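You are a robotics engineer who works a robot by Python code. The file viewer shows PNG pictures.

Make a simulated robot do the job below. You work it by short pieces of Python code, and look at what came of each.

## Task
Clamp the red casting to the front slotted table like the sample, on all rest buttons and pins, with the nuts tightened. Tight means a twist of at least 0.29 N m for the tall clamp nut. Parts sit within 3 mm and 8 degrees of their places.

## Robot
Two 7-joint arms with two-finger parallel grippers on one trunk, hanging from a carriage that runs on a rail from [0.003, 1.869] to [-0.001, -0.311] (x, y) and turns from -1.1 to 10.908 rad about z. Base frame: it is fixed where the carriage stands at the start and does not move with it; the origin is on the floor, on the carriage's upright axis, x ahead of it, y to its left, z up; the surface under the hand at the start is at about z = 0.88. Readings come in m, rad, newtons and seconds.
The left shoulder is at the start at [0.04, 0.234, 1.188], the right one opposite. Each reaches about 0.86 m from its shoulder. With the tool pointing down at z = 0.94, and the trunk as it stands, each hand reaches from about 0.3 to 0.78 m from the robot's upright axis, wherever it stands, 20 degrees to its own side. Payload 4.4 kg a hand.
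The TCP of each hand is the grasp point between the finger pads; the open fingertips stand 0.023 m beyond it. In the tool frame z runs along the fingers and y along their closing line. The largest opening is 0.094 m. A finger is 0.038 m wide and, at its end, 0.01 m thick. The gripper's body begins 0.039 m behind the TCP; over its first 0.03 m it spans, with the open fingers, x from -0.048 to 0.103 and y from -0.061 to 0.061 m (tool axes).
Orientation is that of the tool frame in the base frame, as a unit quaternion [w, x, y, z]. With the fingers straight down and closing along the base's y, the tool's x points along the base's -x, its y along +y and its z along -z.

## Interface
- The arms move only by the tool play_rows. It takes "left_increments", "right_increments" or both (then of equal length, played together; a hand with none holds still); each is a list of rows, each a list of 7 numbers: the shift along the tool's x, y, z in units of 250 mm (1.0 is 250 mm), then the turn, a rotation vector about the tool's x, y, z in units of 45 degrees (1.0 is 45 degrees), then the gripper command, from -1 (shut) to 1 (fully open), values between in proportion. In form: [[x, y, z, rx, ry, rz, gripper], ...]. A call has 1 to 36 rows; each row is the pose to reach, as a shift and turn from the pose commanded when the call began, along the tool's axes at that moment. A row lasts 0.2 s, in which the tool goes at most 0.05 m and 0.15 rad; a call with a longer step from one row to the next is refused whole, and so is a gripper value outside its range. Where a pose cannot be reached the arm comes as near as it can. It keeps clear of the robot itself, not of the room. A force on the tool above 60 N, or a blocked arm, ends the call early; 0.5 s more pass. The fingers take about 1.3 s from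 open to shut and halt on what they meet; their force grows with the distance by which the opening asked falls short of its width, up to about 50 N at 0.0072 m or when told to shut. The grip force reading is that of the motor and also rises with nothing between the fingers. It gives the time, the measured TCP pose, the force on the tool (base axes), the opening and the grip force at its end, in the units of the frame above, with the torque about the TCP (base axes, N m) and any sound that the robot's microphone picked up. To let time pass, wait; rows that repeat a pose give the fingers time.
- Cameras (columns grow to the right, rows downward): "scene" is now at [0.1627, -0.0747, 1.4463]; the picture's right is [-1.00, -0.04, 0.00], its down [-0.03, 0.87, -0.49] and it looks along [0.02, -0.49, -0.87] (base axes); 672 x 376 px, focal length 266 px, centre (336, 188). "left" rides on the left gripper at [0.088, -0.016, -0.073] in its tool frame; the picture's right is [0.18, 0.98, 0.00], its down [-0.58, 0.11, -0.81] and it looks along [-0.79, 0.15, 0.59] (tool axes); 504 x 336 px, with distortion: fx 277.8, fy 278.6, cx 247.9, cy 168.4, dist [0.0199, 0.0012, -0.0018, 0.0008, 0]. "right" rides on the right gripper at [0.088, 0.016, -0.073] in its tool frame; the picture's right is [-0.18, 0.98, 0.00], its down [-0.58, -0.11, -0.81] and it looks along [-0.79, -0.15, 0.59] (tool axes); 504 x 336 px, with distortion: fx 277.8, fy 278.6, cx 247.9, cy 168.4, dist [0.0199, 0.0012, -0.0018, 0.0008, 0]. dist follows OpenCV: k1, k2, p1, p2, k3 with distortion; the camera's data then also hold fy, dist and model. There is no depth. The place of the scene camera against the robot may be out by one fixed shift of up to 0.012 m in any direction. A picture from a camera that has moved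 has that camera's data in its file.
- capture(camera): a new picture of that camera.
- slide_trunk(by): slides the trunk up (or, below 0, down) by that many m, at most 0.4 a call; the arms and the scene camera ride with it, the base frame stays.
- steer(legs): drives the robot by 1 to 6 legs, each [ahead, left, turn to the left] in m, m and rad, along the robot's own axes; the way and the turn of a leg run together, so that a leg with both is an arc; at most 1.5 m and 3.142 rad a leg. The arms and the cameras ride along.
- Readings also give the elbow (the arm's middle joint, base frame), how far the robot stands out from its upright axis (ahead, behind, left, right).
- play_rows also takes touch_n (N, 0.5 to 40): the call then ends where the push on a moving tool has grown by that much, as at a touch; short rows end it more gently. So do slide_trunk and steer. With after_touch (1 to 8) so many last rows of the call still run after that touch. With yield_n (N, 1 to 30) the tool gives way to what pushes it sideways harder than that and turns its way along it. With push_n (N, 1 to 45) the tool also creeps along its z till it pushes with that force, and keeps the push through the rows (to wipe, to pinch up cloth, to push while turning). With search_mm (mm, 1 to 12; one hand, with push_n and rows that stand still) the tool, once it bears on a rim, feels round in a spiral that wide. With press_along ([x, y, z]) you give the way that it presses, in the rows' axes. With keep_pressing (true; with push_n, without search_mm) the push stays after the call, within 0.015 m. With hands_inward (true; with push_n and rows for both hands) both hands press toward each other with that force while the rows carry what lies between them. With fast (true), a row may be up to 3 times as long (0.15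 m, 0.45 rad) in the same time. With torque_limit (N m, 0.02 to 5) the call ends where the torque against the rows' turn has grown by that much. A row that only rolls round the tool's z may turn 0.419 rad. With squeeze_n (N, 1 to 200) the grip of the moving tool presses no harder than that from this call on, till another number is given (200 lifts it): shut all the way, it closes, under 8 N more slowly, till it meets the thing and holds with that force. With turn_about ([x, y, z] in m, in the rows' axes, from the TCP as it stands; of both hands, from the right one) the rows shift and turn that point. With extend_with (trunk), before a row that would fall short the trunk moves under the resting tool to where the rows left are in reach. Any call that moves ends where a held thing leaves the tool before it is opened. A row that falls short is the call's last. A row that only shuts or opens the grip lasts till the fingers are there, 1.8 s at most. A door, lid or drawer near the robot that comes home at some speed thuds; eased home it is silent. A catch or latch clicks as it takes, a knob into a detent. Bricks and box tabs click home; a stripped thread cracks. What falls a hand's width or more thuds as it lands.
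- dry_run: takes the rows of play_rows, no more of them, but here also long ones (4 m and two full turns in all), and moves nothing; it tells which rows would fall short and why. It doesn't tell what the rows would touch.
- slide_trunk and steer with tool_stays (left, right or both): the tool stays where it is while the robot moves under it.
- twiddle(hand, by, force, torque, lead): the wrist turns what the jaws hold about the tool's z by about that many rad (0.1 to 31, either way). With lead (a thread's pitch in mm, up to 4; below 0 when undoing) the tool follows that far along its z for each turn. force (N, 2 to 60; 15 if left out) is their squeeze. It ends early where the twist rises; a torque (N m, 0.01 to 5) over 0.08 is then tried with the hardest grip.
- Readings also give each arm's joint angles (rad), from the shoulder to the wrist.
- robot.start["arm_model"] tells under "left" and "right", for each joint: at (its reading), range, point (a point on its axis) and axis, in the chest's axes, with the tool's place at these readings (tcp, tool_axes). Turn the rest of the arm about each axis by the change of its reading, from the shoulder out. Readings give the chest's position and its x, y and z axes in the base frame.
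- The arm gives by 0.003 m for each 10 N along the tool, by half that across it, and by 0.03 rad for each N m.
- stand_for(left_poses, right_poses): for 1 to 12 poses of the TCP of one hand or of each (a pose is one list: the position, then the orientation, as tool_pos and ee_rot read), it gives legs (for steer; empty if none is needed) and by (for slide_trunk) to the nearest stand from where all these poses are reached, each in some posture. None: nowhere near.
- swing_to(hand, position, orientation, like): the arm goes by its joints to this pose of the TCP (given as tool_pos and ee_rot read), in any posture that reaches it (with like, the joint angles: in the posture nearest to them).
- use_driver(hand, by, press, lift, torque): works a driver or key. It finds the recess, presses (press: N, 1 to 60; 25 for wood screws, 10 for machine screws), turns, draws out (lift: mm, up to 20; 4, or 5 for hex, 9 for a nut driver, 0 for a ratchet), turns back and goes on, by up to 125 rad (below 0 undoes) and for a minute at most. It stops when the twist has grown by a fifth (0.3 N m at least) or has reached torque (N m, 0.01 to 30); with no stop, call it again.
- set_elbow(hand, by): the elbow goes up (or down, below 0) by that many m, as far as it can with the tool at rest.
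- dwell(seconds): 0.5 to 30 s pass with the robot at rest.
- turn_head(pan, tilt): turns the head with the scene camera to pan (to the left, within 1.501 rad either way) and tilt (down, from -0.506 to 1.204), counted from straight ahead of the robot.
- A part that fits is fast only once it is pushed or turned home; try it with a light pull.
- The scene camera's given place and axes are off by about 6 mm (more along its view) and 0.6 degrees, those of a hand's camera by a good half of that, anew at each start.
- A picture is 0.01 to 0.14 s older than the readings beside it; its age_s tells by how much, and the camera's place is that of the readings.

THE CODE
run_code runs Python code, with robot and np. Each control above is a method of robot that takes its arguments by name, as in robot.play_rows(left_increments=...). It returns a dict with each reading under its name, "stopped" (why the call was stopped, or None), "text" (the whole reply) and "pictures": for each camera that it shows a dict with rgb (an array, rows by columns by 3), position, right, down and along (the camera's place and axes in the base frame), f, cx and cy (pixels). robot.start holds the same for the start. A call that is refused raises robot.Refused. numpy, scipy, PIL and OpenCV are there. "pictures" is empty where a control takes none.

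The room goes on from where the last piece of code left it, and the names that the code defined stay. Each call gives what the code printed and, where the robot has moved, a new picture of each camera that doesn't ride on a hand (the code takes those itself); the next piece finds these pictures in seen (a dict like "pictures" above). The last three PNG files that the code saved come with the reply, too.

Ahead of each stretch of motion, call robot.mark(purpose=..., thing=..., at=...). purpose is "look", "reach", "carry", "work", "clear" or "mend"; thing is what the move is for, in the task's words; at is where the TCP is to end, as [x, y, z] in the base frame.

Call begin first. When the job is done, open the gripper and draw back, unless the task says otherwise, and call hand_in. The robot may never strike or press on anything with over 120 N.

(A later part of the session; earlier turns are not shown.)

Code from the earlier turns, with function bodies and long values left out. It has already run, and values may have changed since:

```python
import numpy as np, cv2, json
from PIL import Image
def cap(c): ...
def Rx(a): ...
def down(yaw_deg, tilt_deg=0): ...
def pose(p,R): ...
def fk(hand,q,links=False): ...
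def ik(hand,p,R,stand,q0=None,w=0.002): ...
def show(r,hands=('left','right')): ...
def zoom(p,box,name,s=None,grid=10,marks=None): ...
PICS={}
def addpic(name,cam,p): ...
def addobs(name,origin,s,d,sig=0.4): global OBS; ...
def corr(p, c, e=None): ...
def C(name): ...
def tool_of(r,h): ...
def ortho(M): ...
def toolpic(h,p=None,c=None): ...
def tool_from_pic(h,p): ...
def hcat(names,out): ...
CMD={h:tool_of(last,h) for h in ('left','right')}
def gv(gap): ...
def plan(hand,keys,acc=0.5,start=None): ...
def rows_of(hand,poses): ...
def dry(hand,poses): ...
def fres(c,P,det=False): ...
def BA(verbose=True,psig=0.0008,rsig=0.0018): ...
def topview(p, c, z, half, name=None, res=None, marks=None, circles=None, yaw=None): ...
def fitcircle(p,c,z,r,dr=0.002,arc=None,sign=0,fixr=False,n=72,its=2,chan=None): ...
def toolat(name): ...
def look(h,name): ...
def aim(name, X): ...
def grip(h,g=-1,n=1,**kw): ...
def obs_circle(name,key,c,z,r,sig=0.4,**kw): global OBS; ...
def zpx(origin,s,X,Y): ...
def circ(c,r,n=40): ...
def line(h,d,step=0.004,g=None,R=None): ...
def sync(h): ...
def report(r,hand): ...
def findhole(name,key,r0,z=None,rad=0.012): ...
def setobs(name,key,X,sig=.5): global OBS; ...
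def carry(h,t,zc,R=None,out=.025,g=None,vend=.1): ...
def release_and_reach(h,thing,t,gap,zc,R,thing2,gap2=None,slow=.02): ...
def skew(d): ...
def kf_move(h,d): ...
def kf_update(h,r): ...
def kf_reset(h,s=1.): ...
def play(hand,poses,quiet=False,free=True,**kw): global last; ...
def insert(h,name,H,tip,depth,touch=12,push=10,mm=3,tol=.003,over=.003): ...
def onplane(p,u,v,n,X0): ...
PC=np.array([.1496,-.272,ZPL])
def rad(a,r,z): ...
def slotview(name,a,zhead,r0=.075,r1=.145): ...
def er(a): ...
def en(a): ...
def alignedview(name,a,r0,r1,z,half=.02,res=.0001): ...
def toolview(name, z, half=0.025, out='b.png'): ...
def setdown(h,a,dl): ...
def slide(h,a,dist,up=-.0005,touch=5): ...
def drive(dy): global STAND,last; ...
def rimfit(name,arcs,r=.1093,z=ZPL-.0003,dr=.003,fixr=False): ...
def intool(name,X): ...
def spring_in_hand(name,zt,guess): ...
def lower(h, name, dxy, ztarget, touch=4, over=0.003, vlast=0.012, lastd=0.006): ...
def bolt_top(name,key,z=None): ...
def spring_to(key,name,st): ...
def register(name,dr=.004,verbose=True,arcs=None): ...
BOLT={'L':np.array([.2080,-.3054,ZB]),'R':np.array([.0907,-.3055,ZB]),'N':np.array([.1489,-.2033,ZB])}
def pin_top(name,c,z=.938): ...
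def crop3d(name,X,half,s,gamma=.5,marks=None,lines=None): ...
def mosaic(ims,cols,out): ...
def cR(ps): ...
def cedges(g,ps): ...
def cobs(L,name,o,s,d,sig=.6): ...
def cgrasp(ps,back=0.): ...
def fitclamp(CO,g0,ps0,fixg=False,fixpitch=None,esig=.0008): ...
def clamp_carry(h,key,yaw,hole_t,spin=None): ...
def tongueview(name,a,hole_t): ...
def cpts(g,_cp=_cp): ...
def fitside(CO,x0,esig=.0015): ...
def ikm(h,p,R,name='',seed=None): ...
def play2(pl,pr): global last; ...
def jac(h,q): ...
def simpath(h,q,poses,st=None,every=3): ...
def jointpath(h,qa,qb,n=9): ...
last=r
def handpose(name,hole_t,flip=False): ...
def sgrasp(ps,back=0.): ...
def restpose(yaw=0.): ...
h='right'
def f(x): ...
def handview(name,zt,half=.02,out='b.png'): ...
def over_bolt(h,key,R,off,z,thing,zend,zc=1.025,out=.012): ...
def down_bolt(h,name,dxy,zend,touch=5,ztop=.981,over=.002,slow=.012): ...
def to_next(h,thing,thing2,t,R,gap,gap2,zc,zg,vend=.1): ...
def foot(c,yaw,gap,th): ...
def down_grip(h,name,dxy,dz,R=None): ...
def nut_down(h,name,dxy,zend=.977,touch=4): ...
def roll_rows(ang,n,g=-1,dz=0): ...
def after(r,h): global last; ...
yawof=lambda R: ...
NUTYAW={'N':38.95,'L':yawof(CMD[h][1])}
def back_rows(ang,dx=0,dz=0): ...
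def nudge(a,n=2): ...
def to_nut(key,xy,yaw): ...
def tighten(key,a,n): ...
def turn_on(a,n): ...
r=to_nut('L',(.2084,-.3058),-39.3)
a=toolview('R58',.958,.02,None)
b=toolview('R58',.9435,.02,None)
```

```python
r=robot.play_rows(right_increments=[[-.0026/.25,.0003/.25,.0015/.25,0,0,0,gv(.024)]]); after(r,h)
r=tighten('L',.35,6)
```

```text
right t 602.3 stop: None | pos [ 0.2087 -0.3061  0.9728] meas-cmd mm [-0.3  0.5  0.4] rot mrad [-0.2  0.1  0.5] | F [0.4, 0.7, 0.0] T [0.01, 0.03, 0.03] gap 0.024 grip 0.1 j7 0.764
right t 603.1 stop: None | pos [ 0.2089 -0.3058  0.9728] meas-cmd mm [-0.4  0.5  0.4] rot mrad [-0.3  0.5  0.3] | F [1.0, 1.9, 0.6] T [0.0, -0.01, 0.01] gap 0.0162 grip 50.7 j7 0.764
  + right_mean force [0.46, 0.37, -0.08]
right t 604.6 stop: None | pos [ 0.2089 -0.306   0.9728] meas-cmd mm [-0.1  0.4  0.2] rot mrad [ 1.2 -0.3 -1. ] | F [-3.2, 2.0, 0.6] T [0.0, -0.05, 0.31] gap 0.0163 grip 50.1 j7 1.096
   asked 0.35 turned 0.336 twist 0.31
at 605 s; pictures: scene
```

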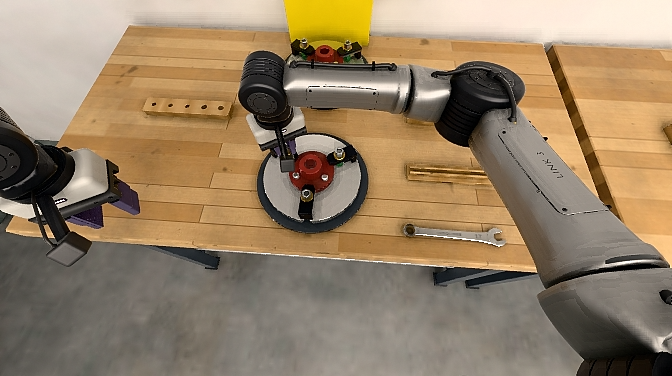

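```python
r=turn_on(.5,7); NUTYAW['L']=yawof(CMD[h][1])
```

```text
right t 606.6 stop: None | pos [ 0.2086 -0.3061  0.9727] meas-cmd mm [-0.4  0.5  0.2] rot mrad [-1.3  0.5 -0.7] | F [-3.1, -0.1, -0.5] T [0.01, -0.06, 0.33] gap 0.0161 grip 50.0 j7 1.6
   asked 0.5 turned 0.505 twist 0.33 [-0.1206, -0.2987, 1.119]
at 607 s; pictures: scene
```

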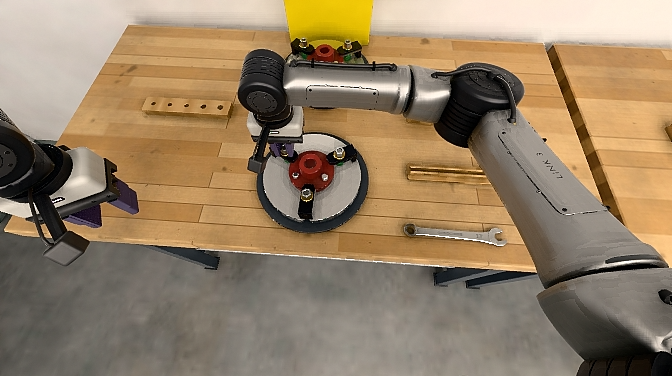

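```python
look(h,'R59'); register('R59')
addpic('S12','scene',cap('scene'))
a=topview(C('S11'),PC,.93,.14); b=topview(C('S12'),PC,.93,.14)
Image.fromarray(np.concatenate([a,b],1)).save('c.png')
a=topview(C('R58'),PC+[.03,-.02,0],.9405,.1); b=topview(C('R59'),PC+[.03,-.02,0],.9405,.1)
Image.fromarray(np.concatenate([a,b],1)).save('b.png')
Image.fromarray(cv2.resize(PICS['R59'][1]['rgb'],None,fx=3,fy=3,interpolation=cv2.INTER_CUBIC)).save('a.png')
```

```text
R59 shift mm [-0.92  0.89  0.43] n 43 res mm 0.08 tool [ 0.2084 -0.3062  0.9728]
at 607 s; pictures: c.png, b.png, a.png
```

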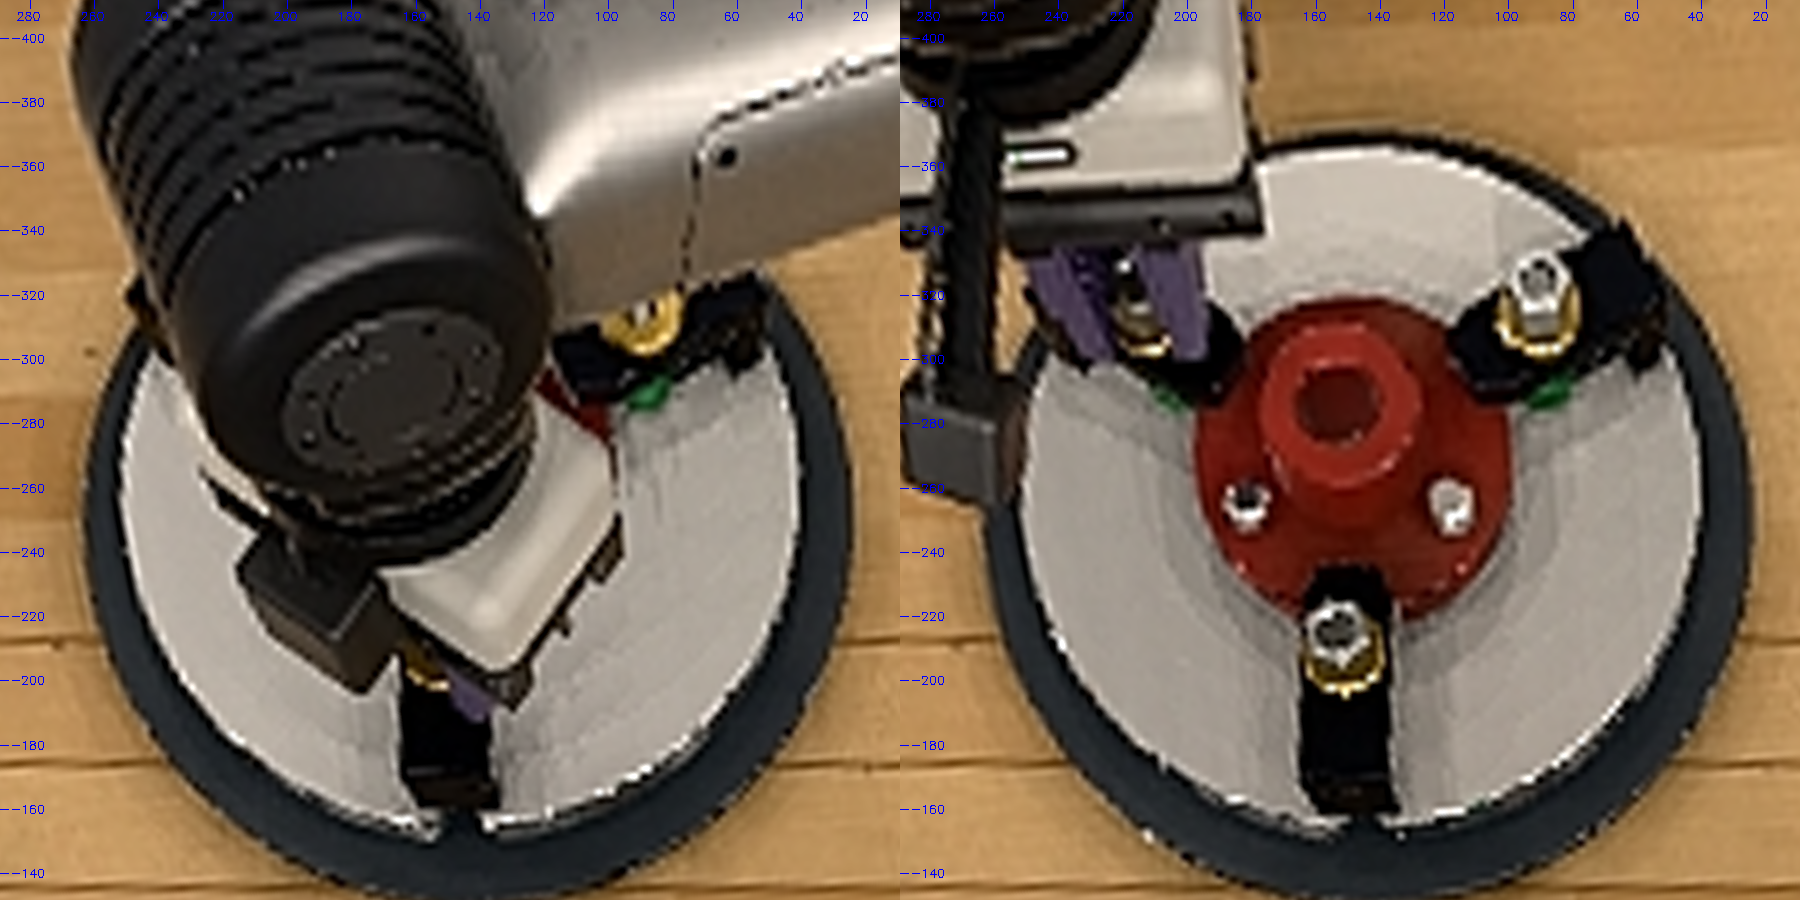

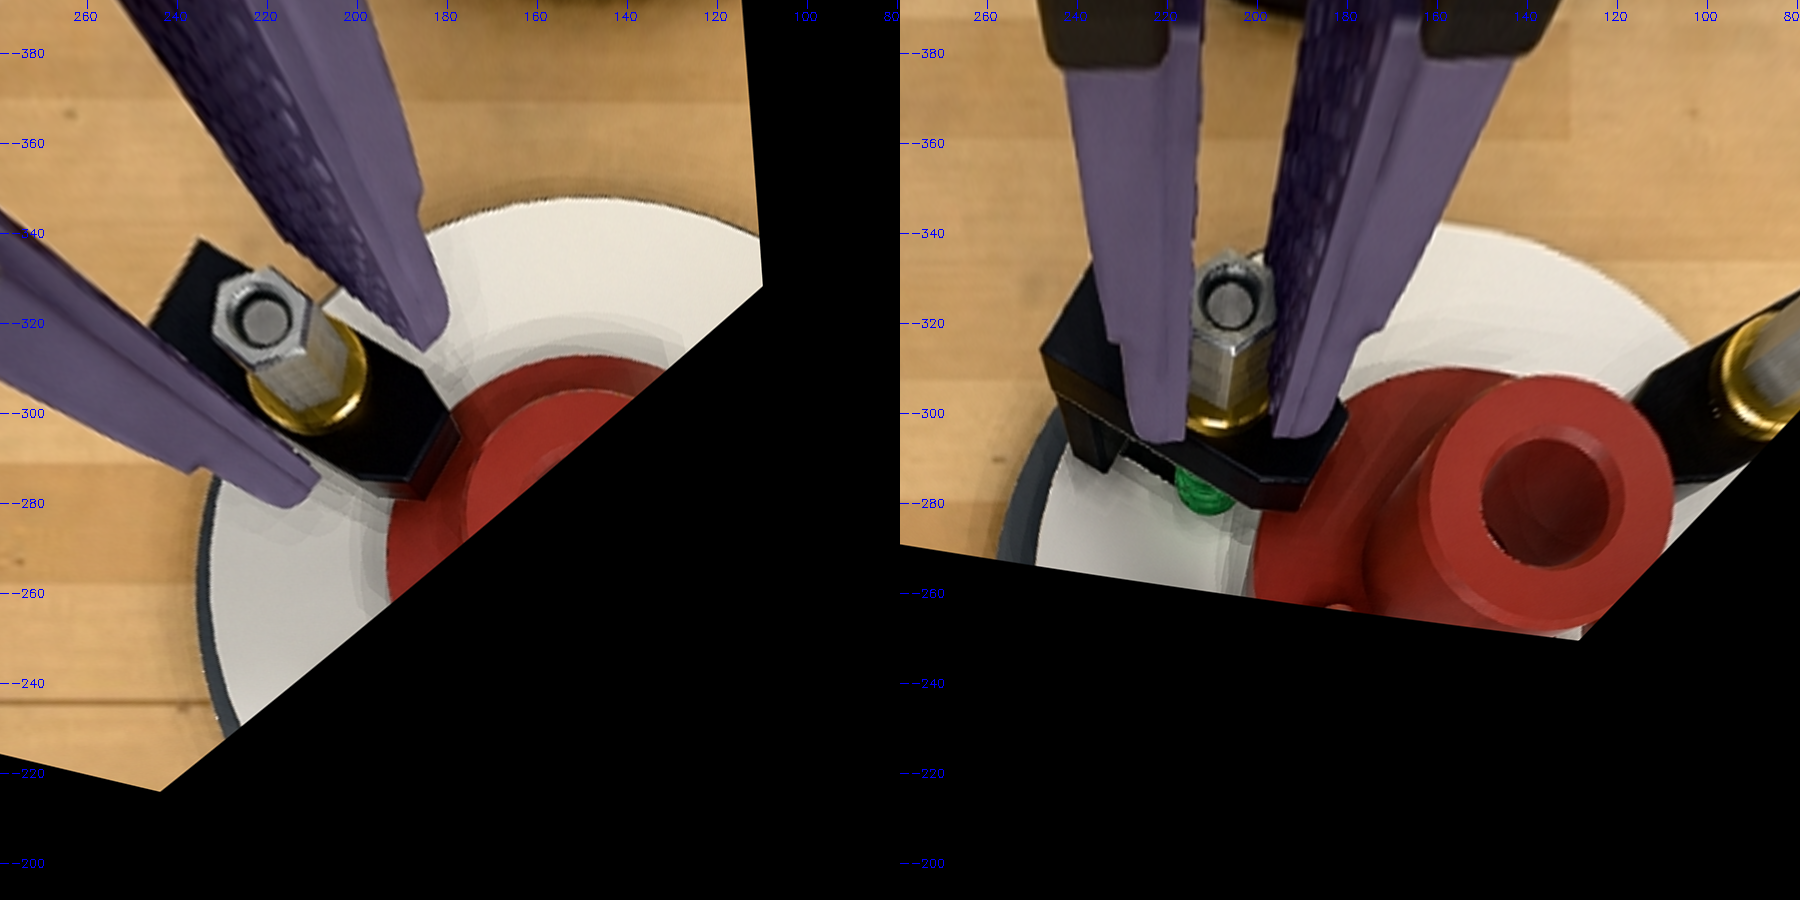

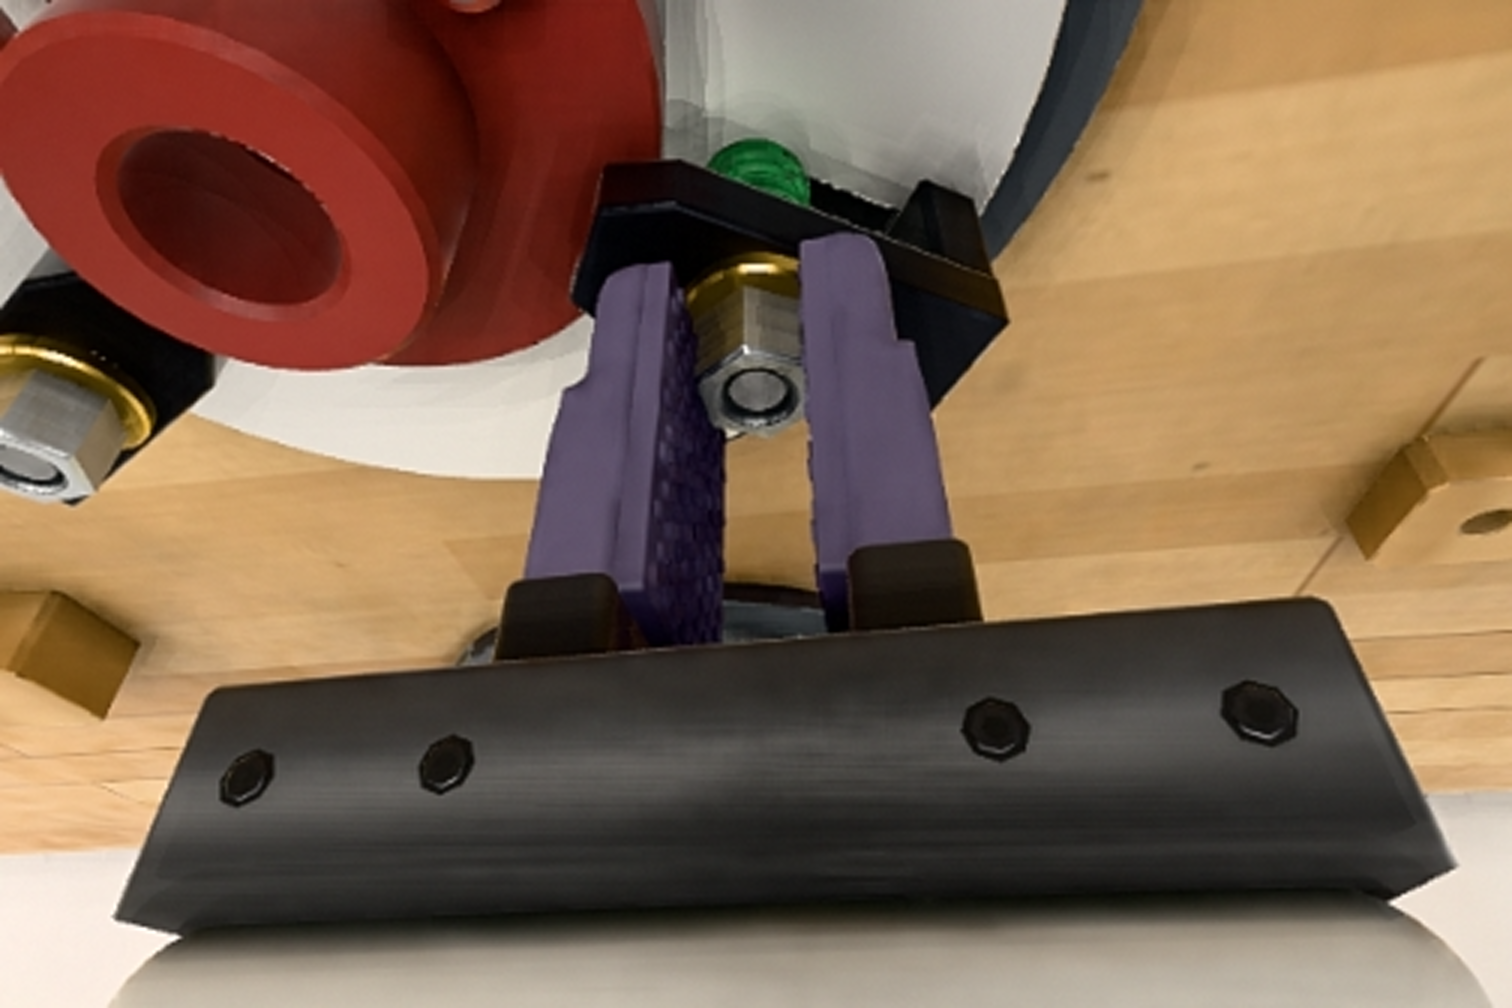

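```python
r=nudge(.025)
```

```text
right t 607.3 stop: None | pos [ 0.2086 -0.3061  0.9727] meas-cmd mm [-0.   0.5  0.2] rot mrad [-0.5  0.4  0.1] | F [-3.9, 0.4, 0.0] T [-0.02, -0.08, 0.34] gap 0.0161 grip 50.3 j7 1.623
   asked 0.025 turned 0.022 twist 0.34
at 607 s; pictures: scene
```

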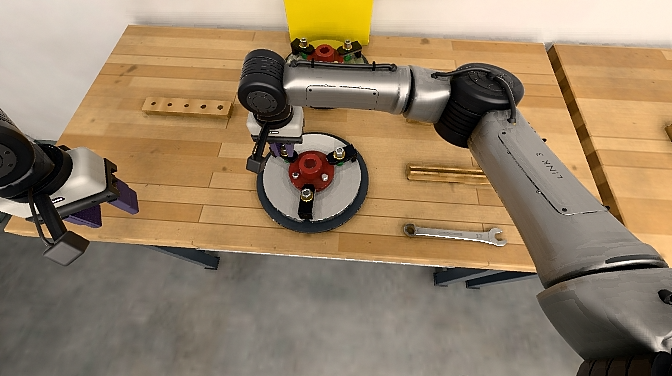

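```python
r=turn_on(.4,6); NUTYAW['L']=yawof(CMD[h][1]); print([k for k in r if 'sound' in k or 'hear' in k])
look(h,'R60'); register('R60')
a=toolview('R59',.958,.02,None); b=toolview('R60',.958,.02,None)
Image.fromarray(np.concatenate([a,b],1)).save('b.png')
Image.fromarray(cv2.resize(PICS['R60'][1]['rgb'],None,fx=3,fy=3,interpolation=cv2.INTER_CUBIC)).save('a.png')
```

```text
right t 608.9 stop: None | pos [ 0.2083 -0.3061  0.9726] meas-cmd mm [ 0.5  0.9 -0. ] rot mrad [ 1.2 -0.3 -1.3] | F [-7.0, -0.1, 0.2] T [-0.03, -0.06, 0.46] gap 0.0161 grip 50.1 j7 2.018
   asked 0.4 turned 0.398 twist 0.46 [-0.1175, -0.2982, 1.1145]
[]
R60 shift mm [ 0.73  0.85 -0.71] n 29 res mm 0.12 tool [ 0.2081 -0.3071  0.972 ]
at 609 s; pictures: scene, b.png, a.png
```

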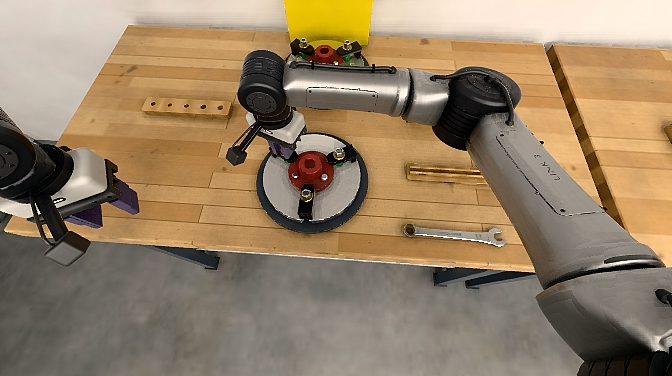

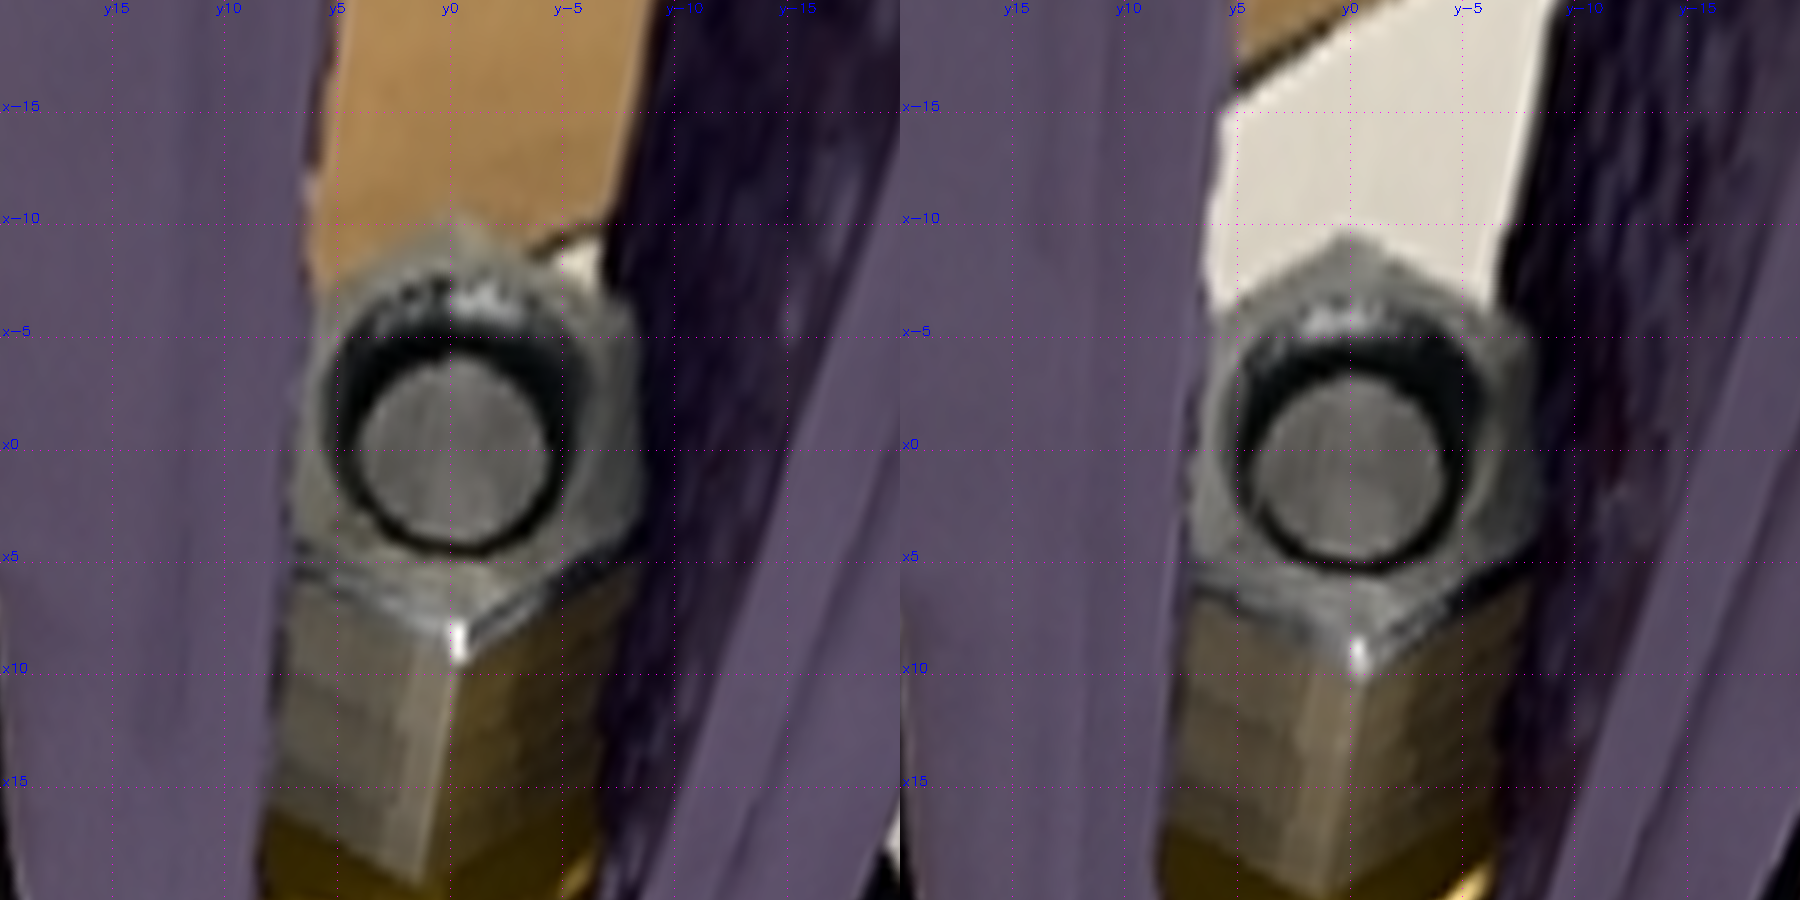

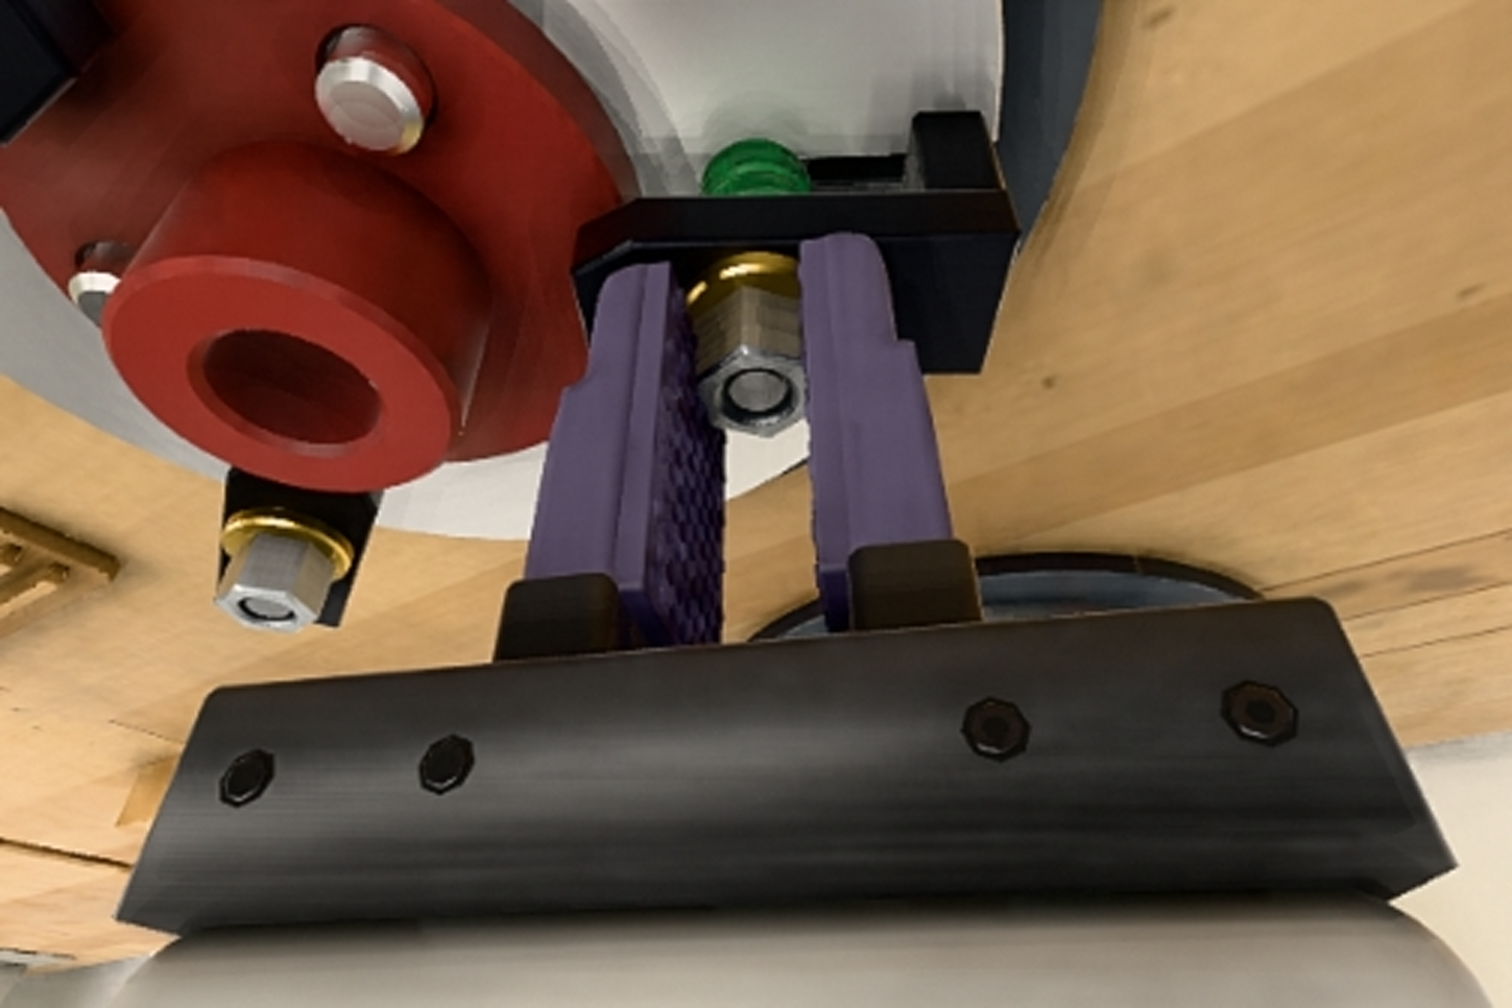

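```python
def turn_on(a,n,relief=True):
    F=np.array(last['right_contact_force']); F[2]=0; d=CMD[h][1].T@F*0.00012 if relief and np.linalg.norm(F)>2.5 else np.zeros(3)
    rows=[[float(d[0]*u/.25),float(d[1]*u/.25),0,0,0,float(a*u/(np.pi/4)),-1] for u in [min(i+1,n)/n for i in range(n+1)]]
    y0=yawof(CMD[h][1]); r=robot.play_rows(right_increments=rows,torque_limit=.7); after(r,h)
    print('   asked',a,'turned',round(np.radians((y0-yawof(CMD[h][1])+180)%360-180),3),'twist',r['right_wrist_torque'][2],r['right_elbow']); return r
r=turn_on(.5,7); NUTYAW['L']=yawof(CMD[h][1]); print(NUTYAW)
```

```text
right t 611.0 stop: None | pos [ 0.2083 -0.3056  0.9726] meas-cmd mm [-0.4  0.9 -0.2] rot mrad [-1.8 -1.3 -1.5] | F [-2.8, 1.7, 0.9] T [-0.01, 0.02, 0.56] gap 0.0168 grip 49.3 j7 2.503
   asked 0.5 turned 0.495 twist 0.56 [-0.1162, -0.2939, 1.1054]
{'N': np.float64(-138.74057407170898), 'L': np.float64(-140.14455594031293)}
at 611 s; pictures: scene
```

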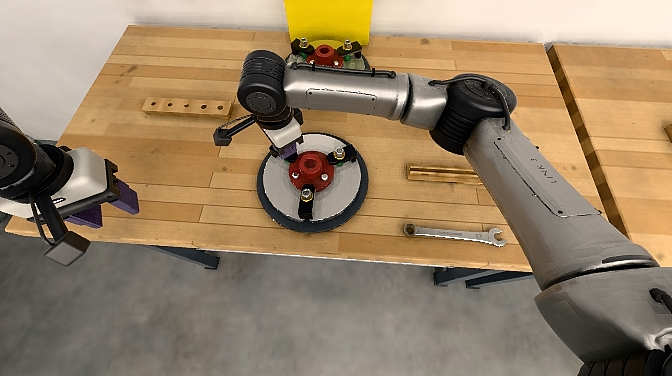

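```python
NUTYAW['L']+=4
r=to_nut('R',(.0901,-.3061),-52.5); print(r['right_elbow'])
look(h,'R61'); register('R61')
a=toolview('R61',.958,.02,None); b=toolview('R61',.9435,.02,None)
Image.fromarray(np.concatenate([a,b],1)).save('b.png')
Image.fromarray(cv2.resize(PICS['R61'][1]['rgb'],None,fx=2,fy=2,interpolation=cv2.INTER_CUBIC)).save('a.png')
```

```text
right t 611.9 stop: None | pos [ 0.2092 -0.3065  0.9726] meas-cmd mm [ 0.4  0.4 -0. ] rot mrad [ 0.2 -1.3  0.8] | F [-0.7, -0.3, -0.7] T [-0.03, -0.02, -0.03] gap 0.0302 grip 0.0 j7 2.519
  + right_mean force [-1.93, 0.93, 0.59]
dry 17 every row is in reach
right t 615.7 stop: None | pos [ 0.0898 -0.3065  0.9728] meas-cmd mm [-0.3 -0.4  0.8] rot mrad [-3.6  6.2  0.6] | F [0.1, -0.5, 0.3] T [0.04, 0.02, 0.02] gap 0.0302 grip 0.2 j7 0.998
[-0.2355, -0.3025, 1.1186]
R61 shift mm [-1.29 -0.32 -0.61] n 55 res mm 0.09 tool [ 0.09   -0.3069  0.9719]
at 616 s; pictures: scene, b.png, a.png
```

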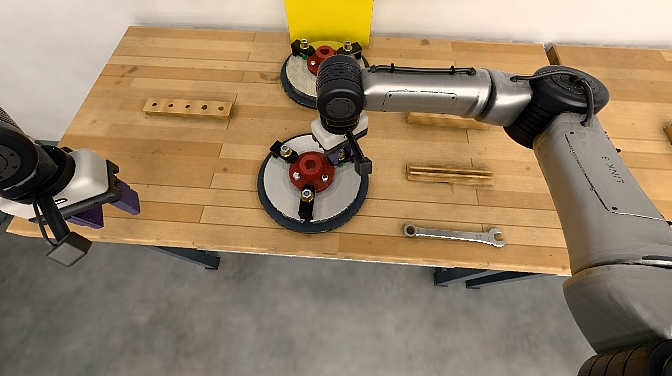

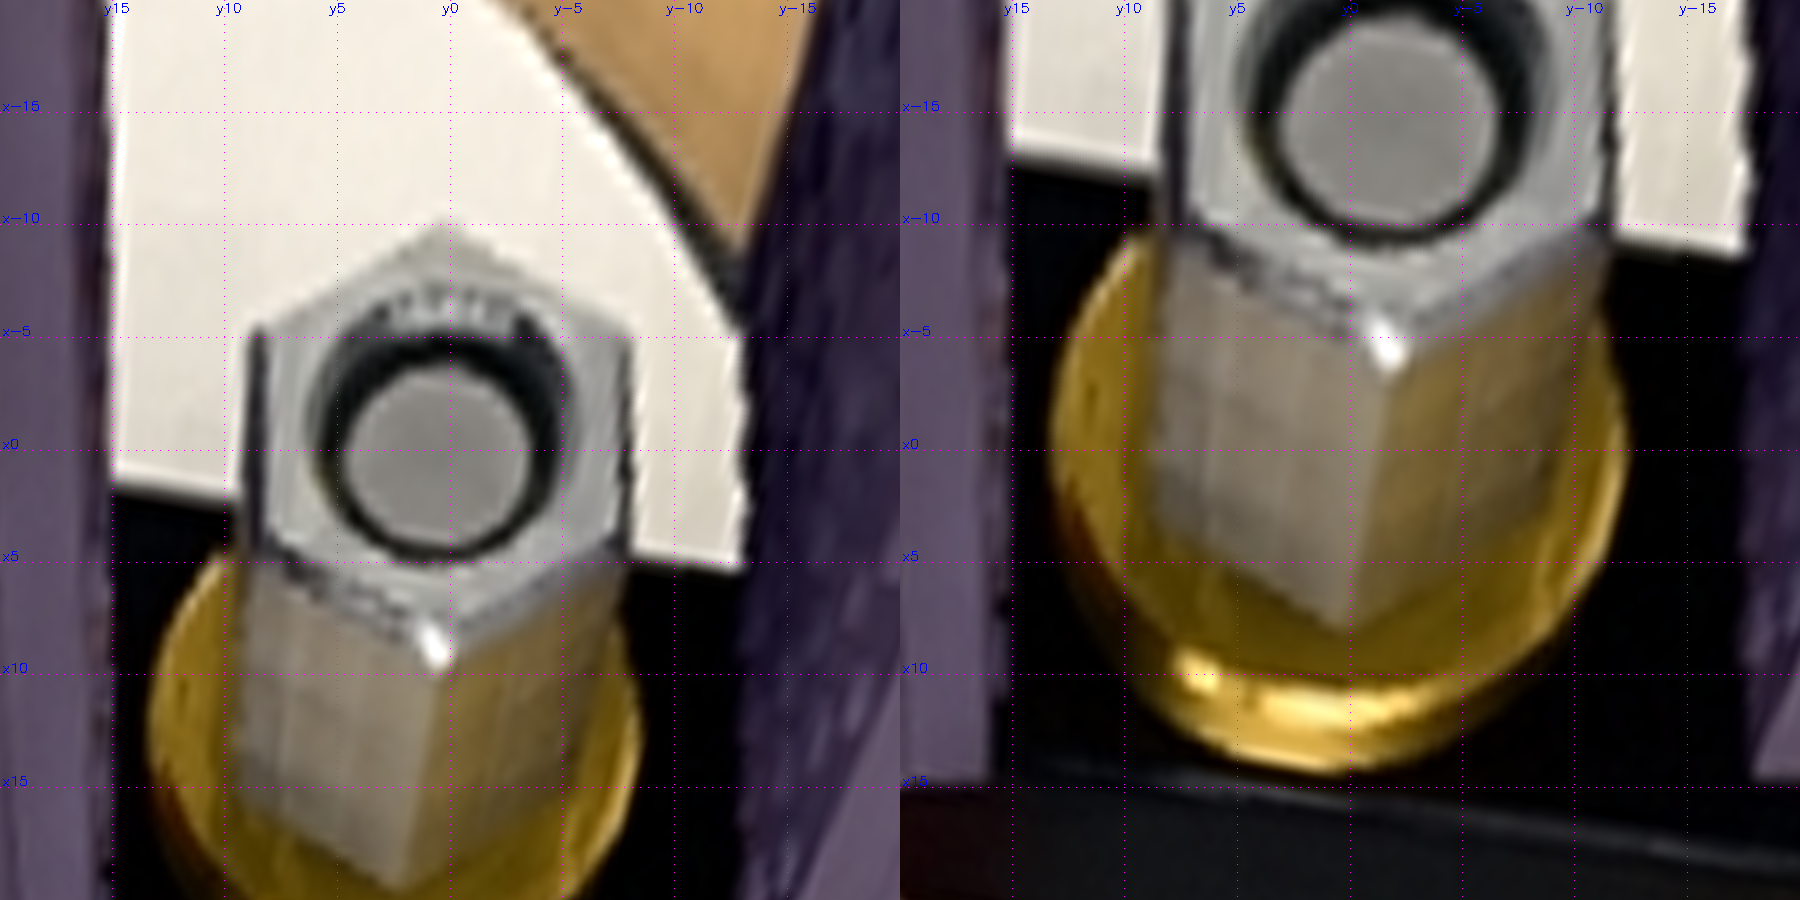

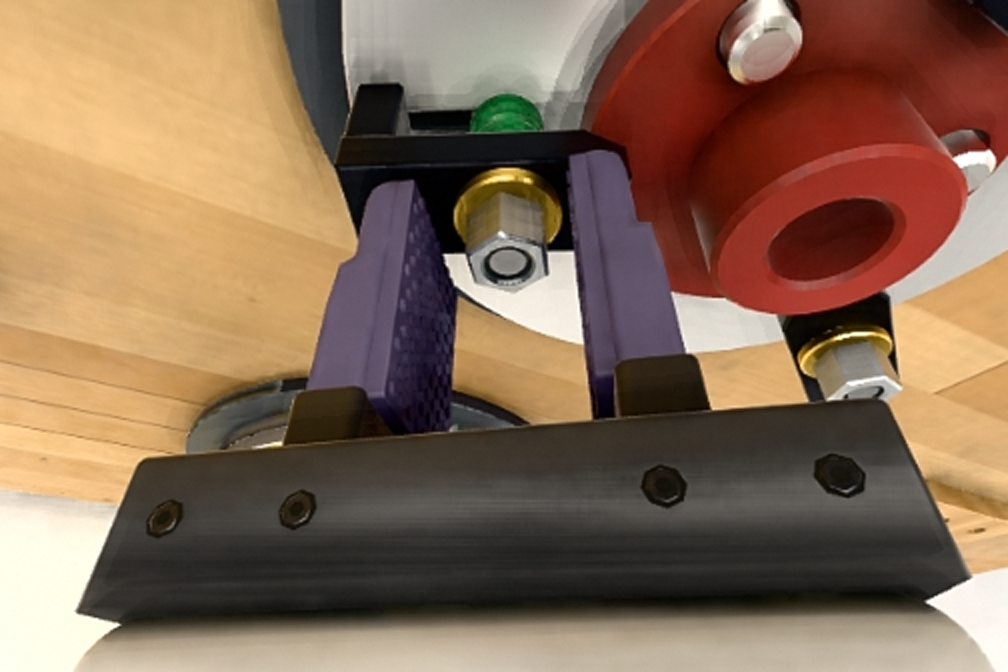

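```python
r=tighten('R',.07,3)
```

```text
right t 616.4 stop: None | pos [ 0.0902 -0.3061  0.9727] meas-cmd mm [-0.8  0.   0.2] rot mrad [ 2.6 -0.6 -1.3] | F [0.4, 1.9, 0.4] T [0.0, -0.03, -0.01] gap 0.0158 grip 50.0 j7 0.998
  + right_mean force [0.23, 0.43, 0.19]
right t 617.7 stop: None | pos [ 0.0902 -0.3062  0.9727] meas-cmd mm [-0.4  0.3  0.7] rot mrad [ 0.1  1.1 -0.3] | F [1.7, 2.6, 0.0] T [-0.01, 0.04, 0.24] gap 0.0158 grip 50.2 j7 1.056
   asked 0.07 turned 0.064 twist 0.24
at 618 s; pictures: scene
```

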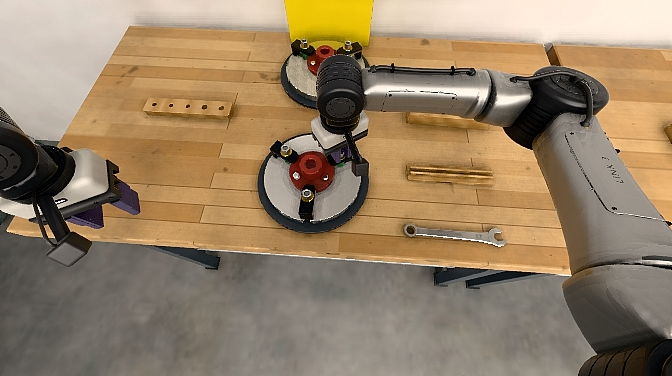

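```python
r=turn_on(.4,6)
```

```text
right t 620.1 stop: None | pos [ 0.0905 -0.3054  0.9723] meas-cmd mm [-0.6  0.5 -0. ] rot mrad [ 1.5  0.6 -0.8] | F [2.5, 0.1, 2.1] T [0.01, 0.03, 0.43] gap 0.0177 grip 49.9 j7 1.456
   asked 0.4 turned 0.395 twist 0.43 [-0.2344, -0.3042, 1.114]
at 620 s; pictures: scene
```

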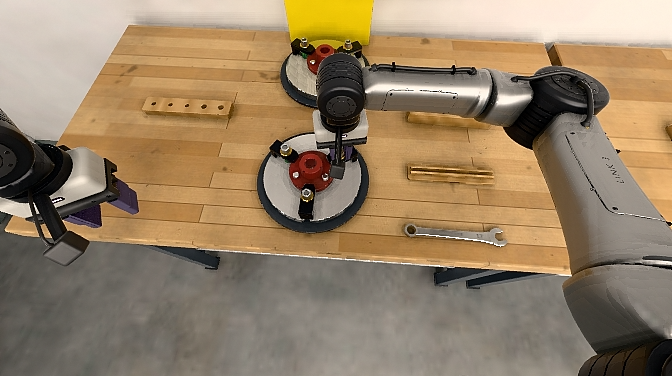

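```python
look(h,'R62'); register('R62'); print(yawof(CMD[h][1]))
a=topview(C('R61'),BOLT['R'],.958,.016); b=topview(C('R62'),BOLT['R'],.958,.016)
Image.fromarray(np.concatenate([a,b],1)).save('b.png')
a=toolview('R62',.958,.02,'a.png')
```

```text
R62 shift mm [-1.82  0.65 -0.31] n 49 res mm 0.11 tool [ 0.0899 -0.3057  0.972 ]
-78.67079321058328
at 620 s; pictures: b.png, a.png
```

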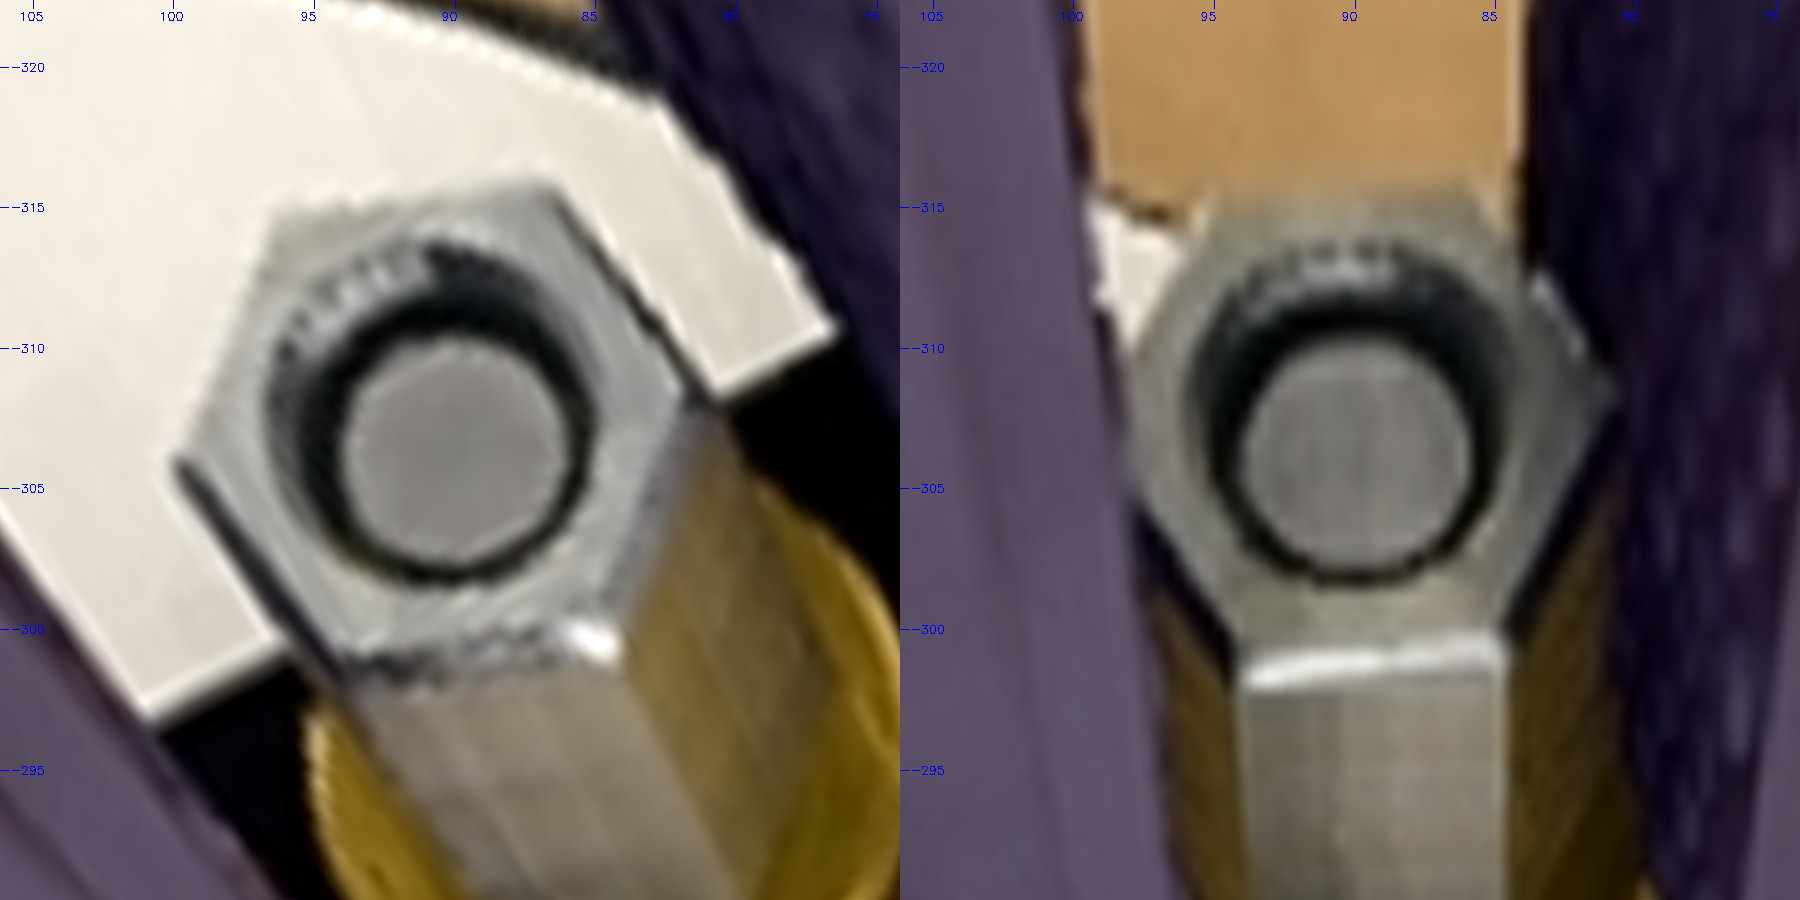

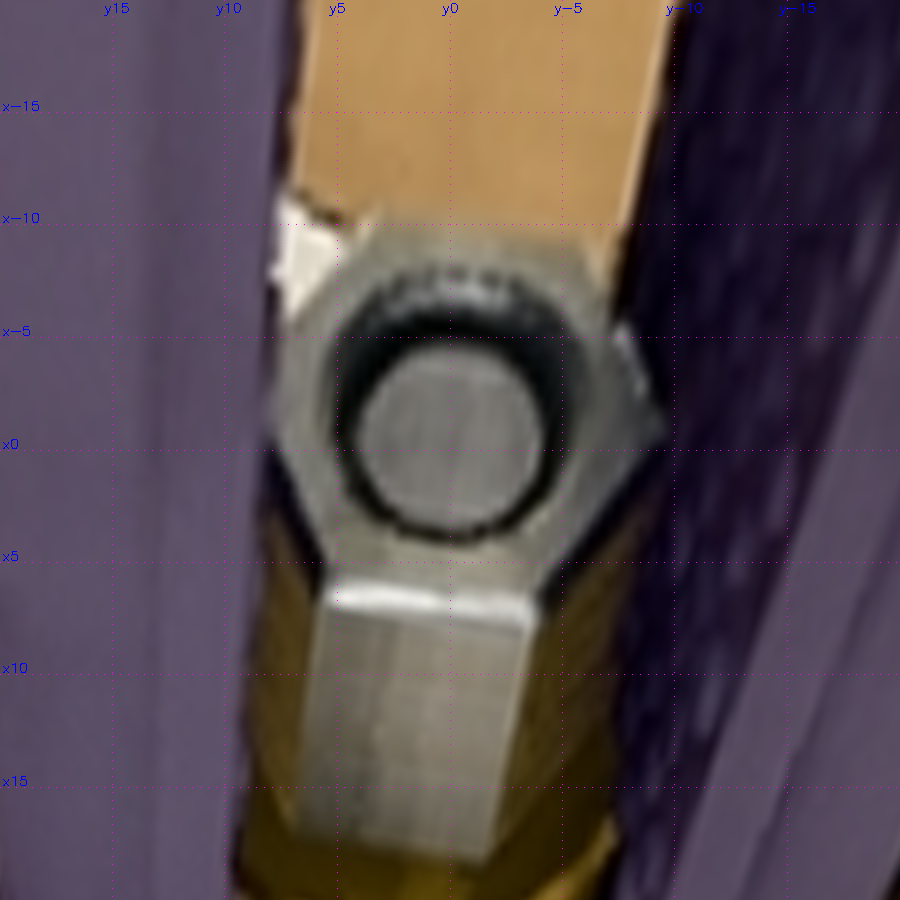

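```python
r=to_nut('N',(.1494,-.2036),-77); print(r['right_elbow'])
look(h,'R63'); register('R63')
a=toolview('R63',.958,.02,None); b=toolview('R63',.9435,.02,None)
Image.fromarray(np.concatenate([a,b],1)).save('b.png')
```

```text
right t 621.0 stop: None | pos [ 0.0889 -0.305   0.9721] meas-cmd mm [-0.1  0.4  0.2] rot mrad [ 1.8 -1.5  1.8] | F [0.0, -0.1, 0.2] T [0.0, -0.02, 0.01] gap 0.0302 grip 0.3 j7 1.464
  + right_mean force [1.1, 0.64, 1.28]
dry 8 every row is in reach
right t 623.1 stop: None | pos [ 0.1505 -0.2037  0.9714] meas-cmd mm [ 1.1 -0.1 -0.6] rot mrad [-0.9 -4.4 -5.9] | F [0.6, 0.3, 0.0] T [0.0, 0.03, 0.0] gap 0.0302 grip 0.0 j7 1.738
[-0.1616, -0.3003, 1.0998]
R63 shift mm [-0.98  0.62  0.86] n 111 res mm 0.1 tool [ 0.1506 -0.2048  0.9711]
at 623 s; pictures: scene, b.png
```

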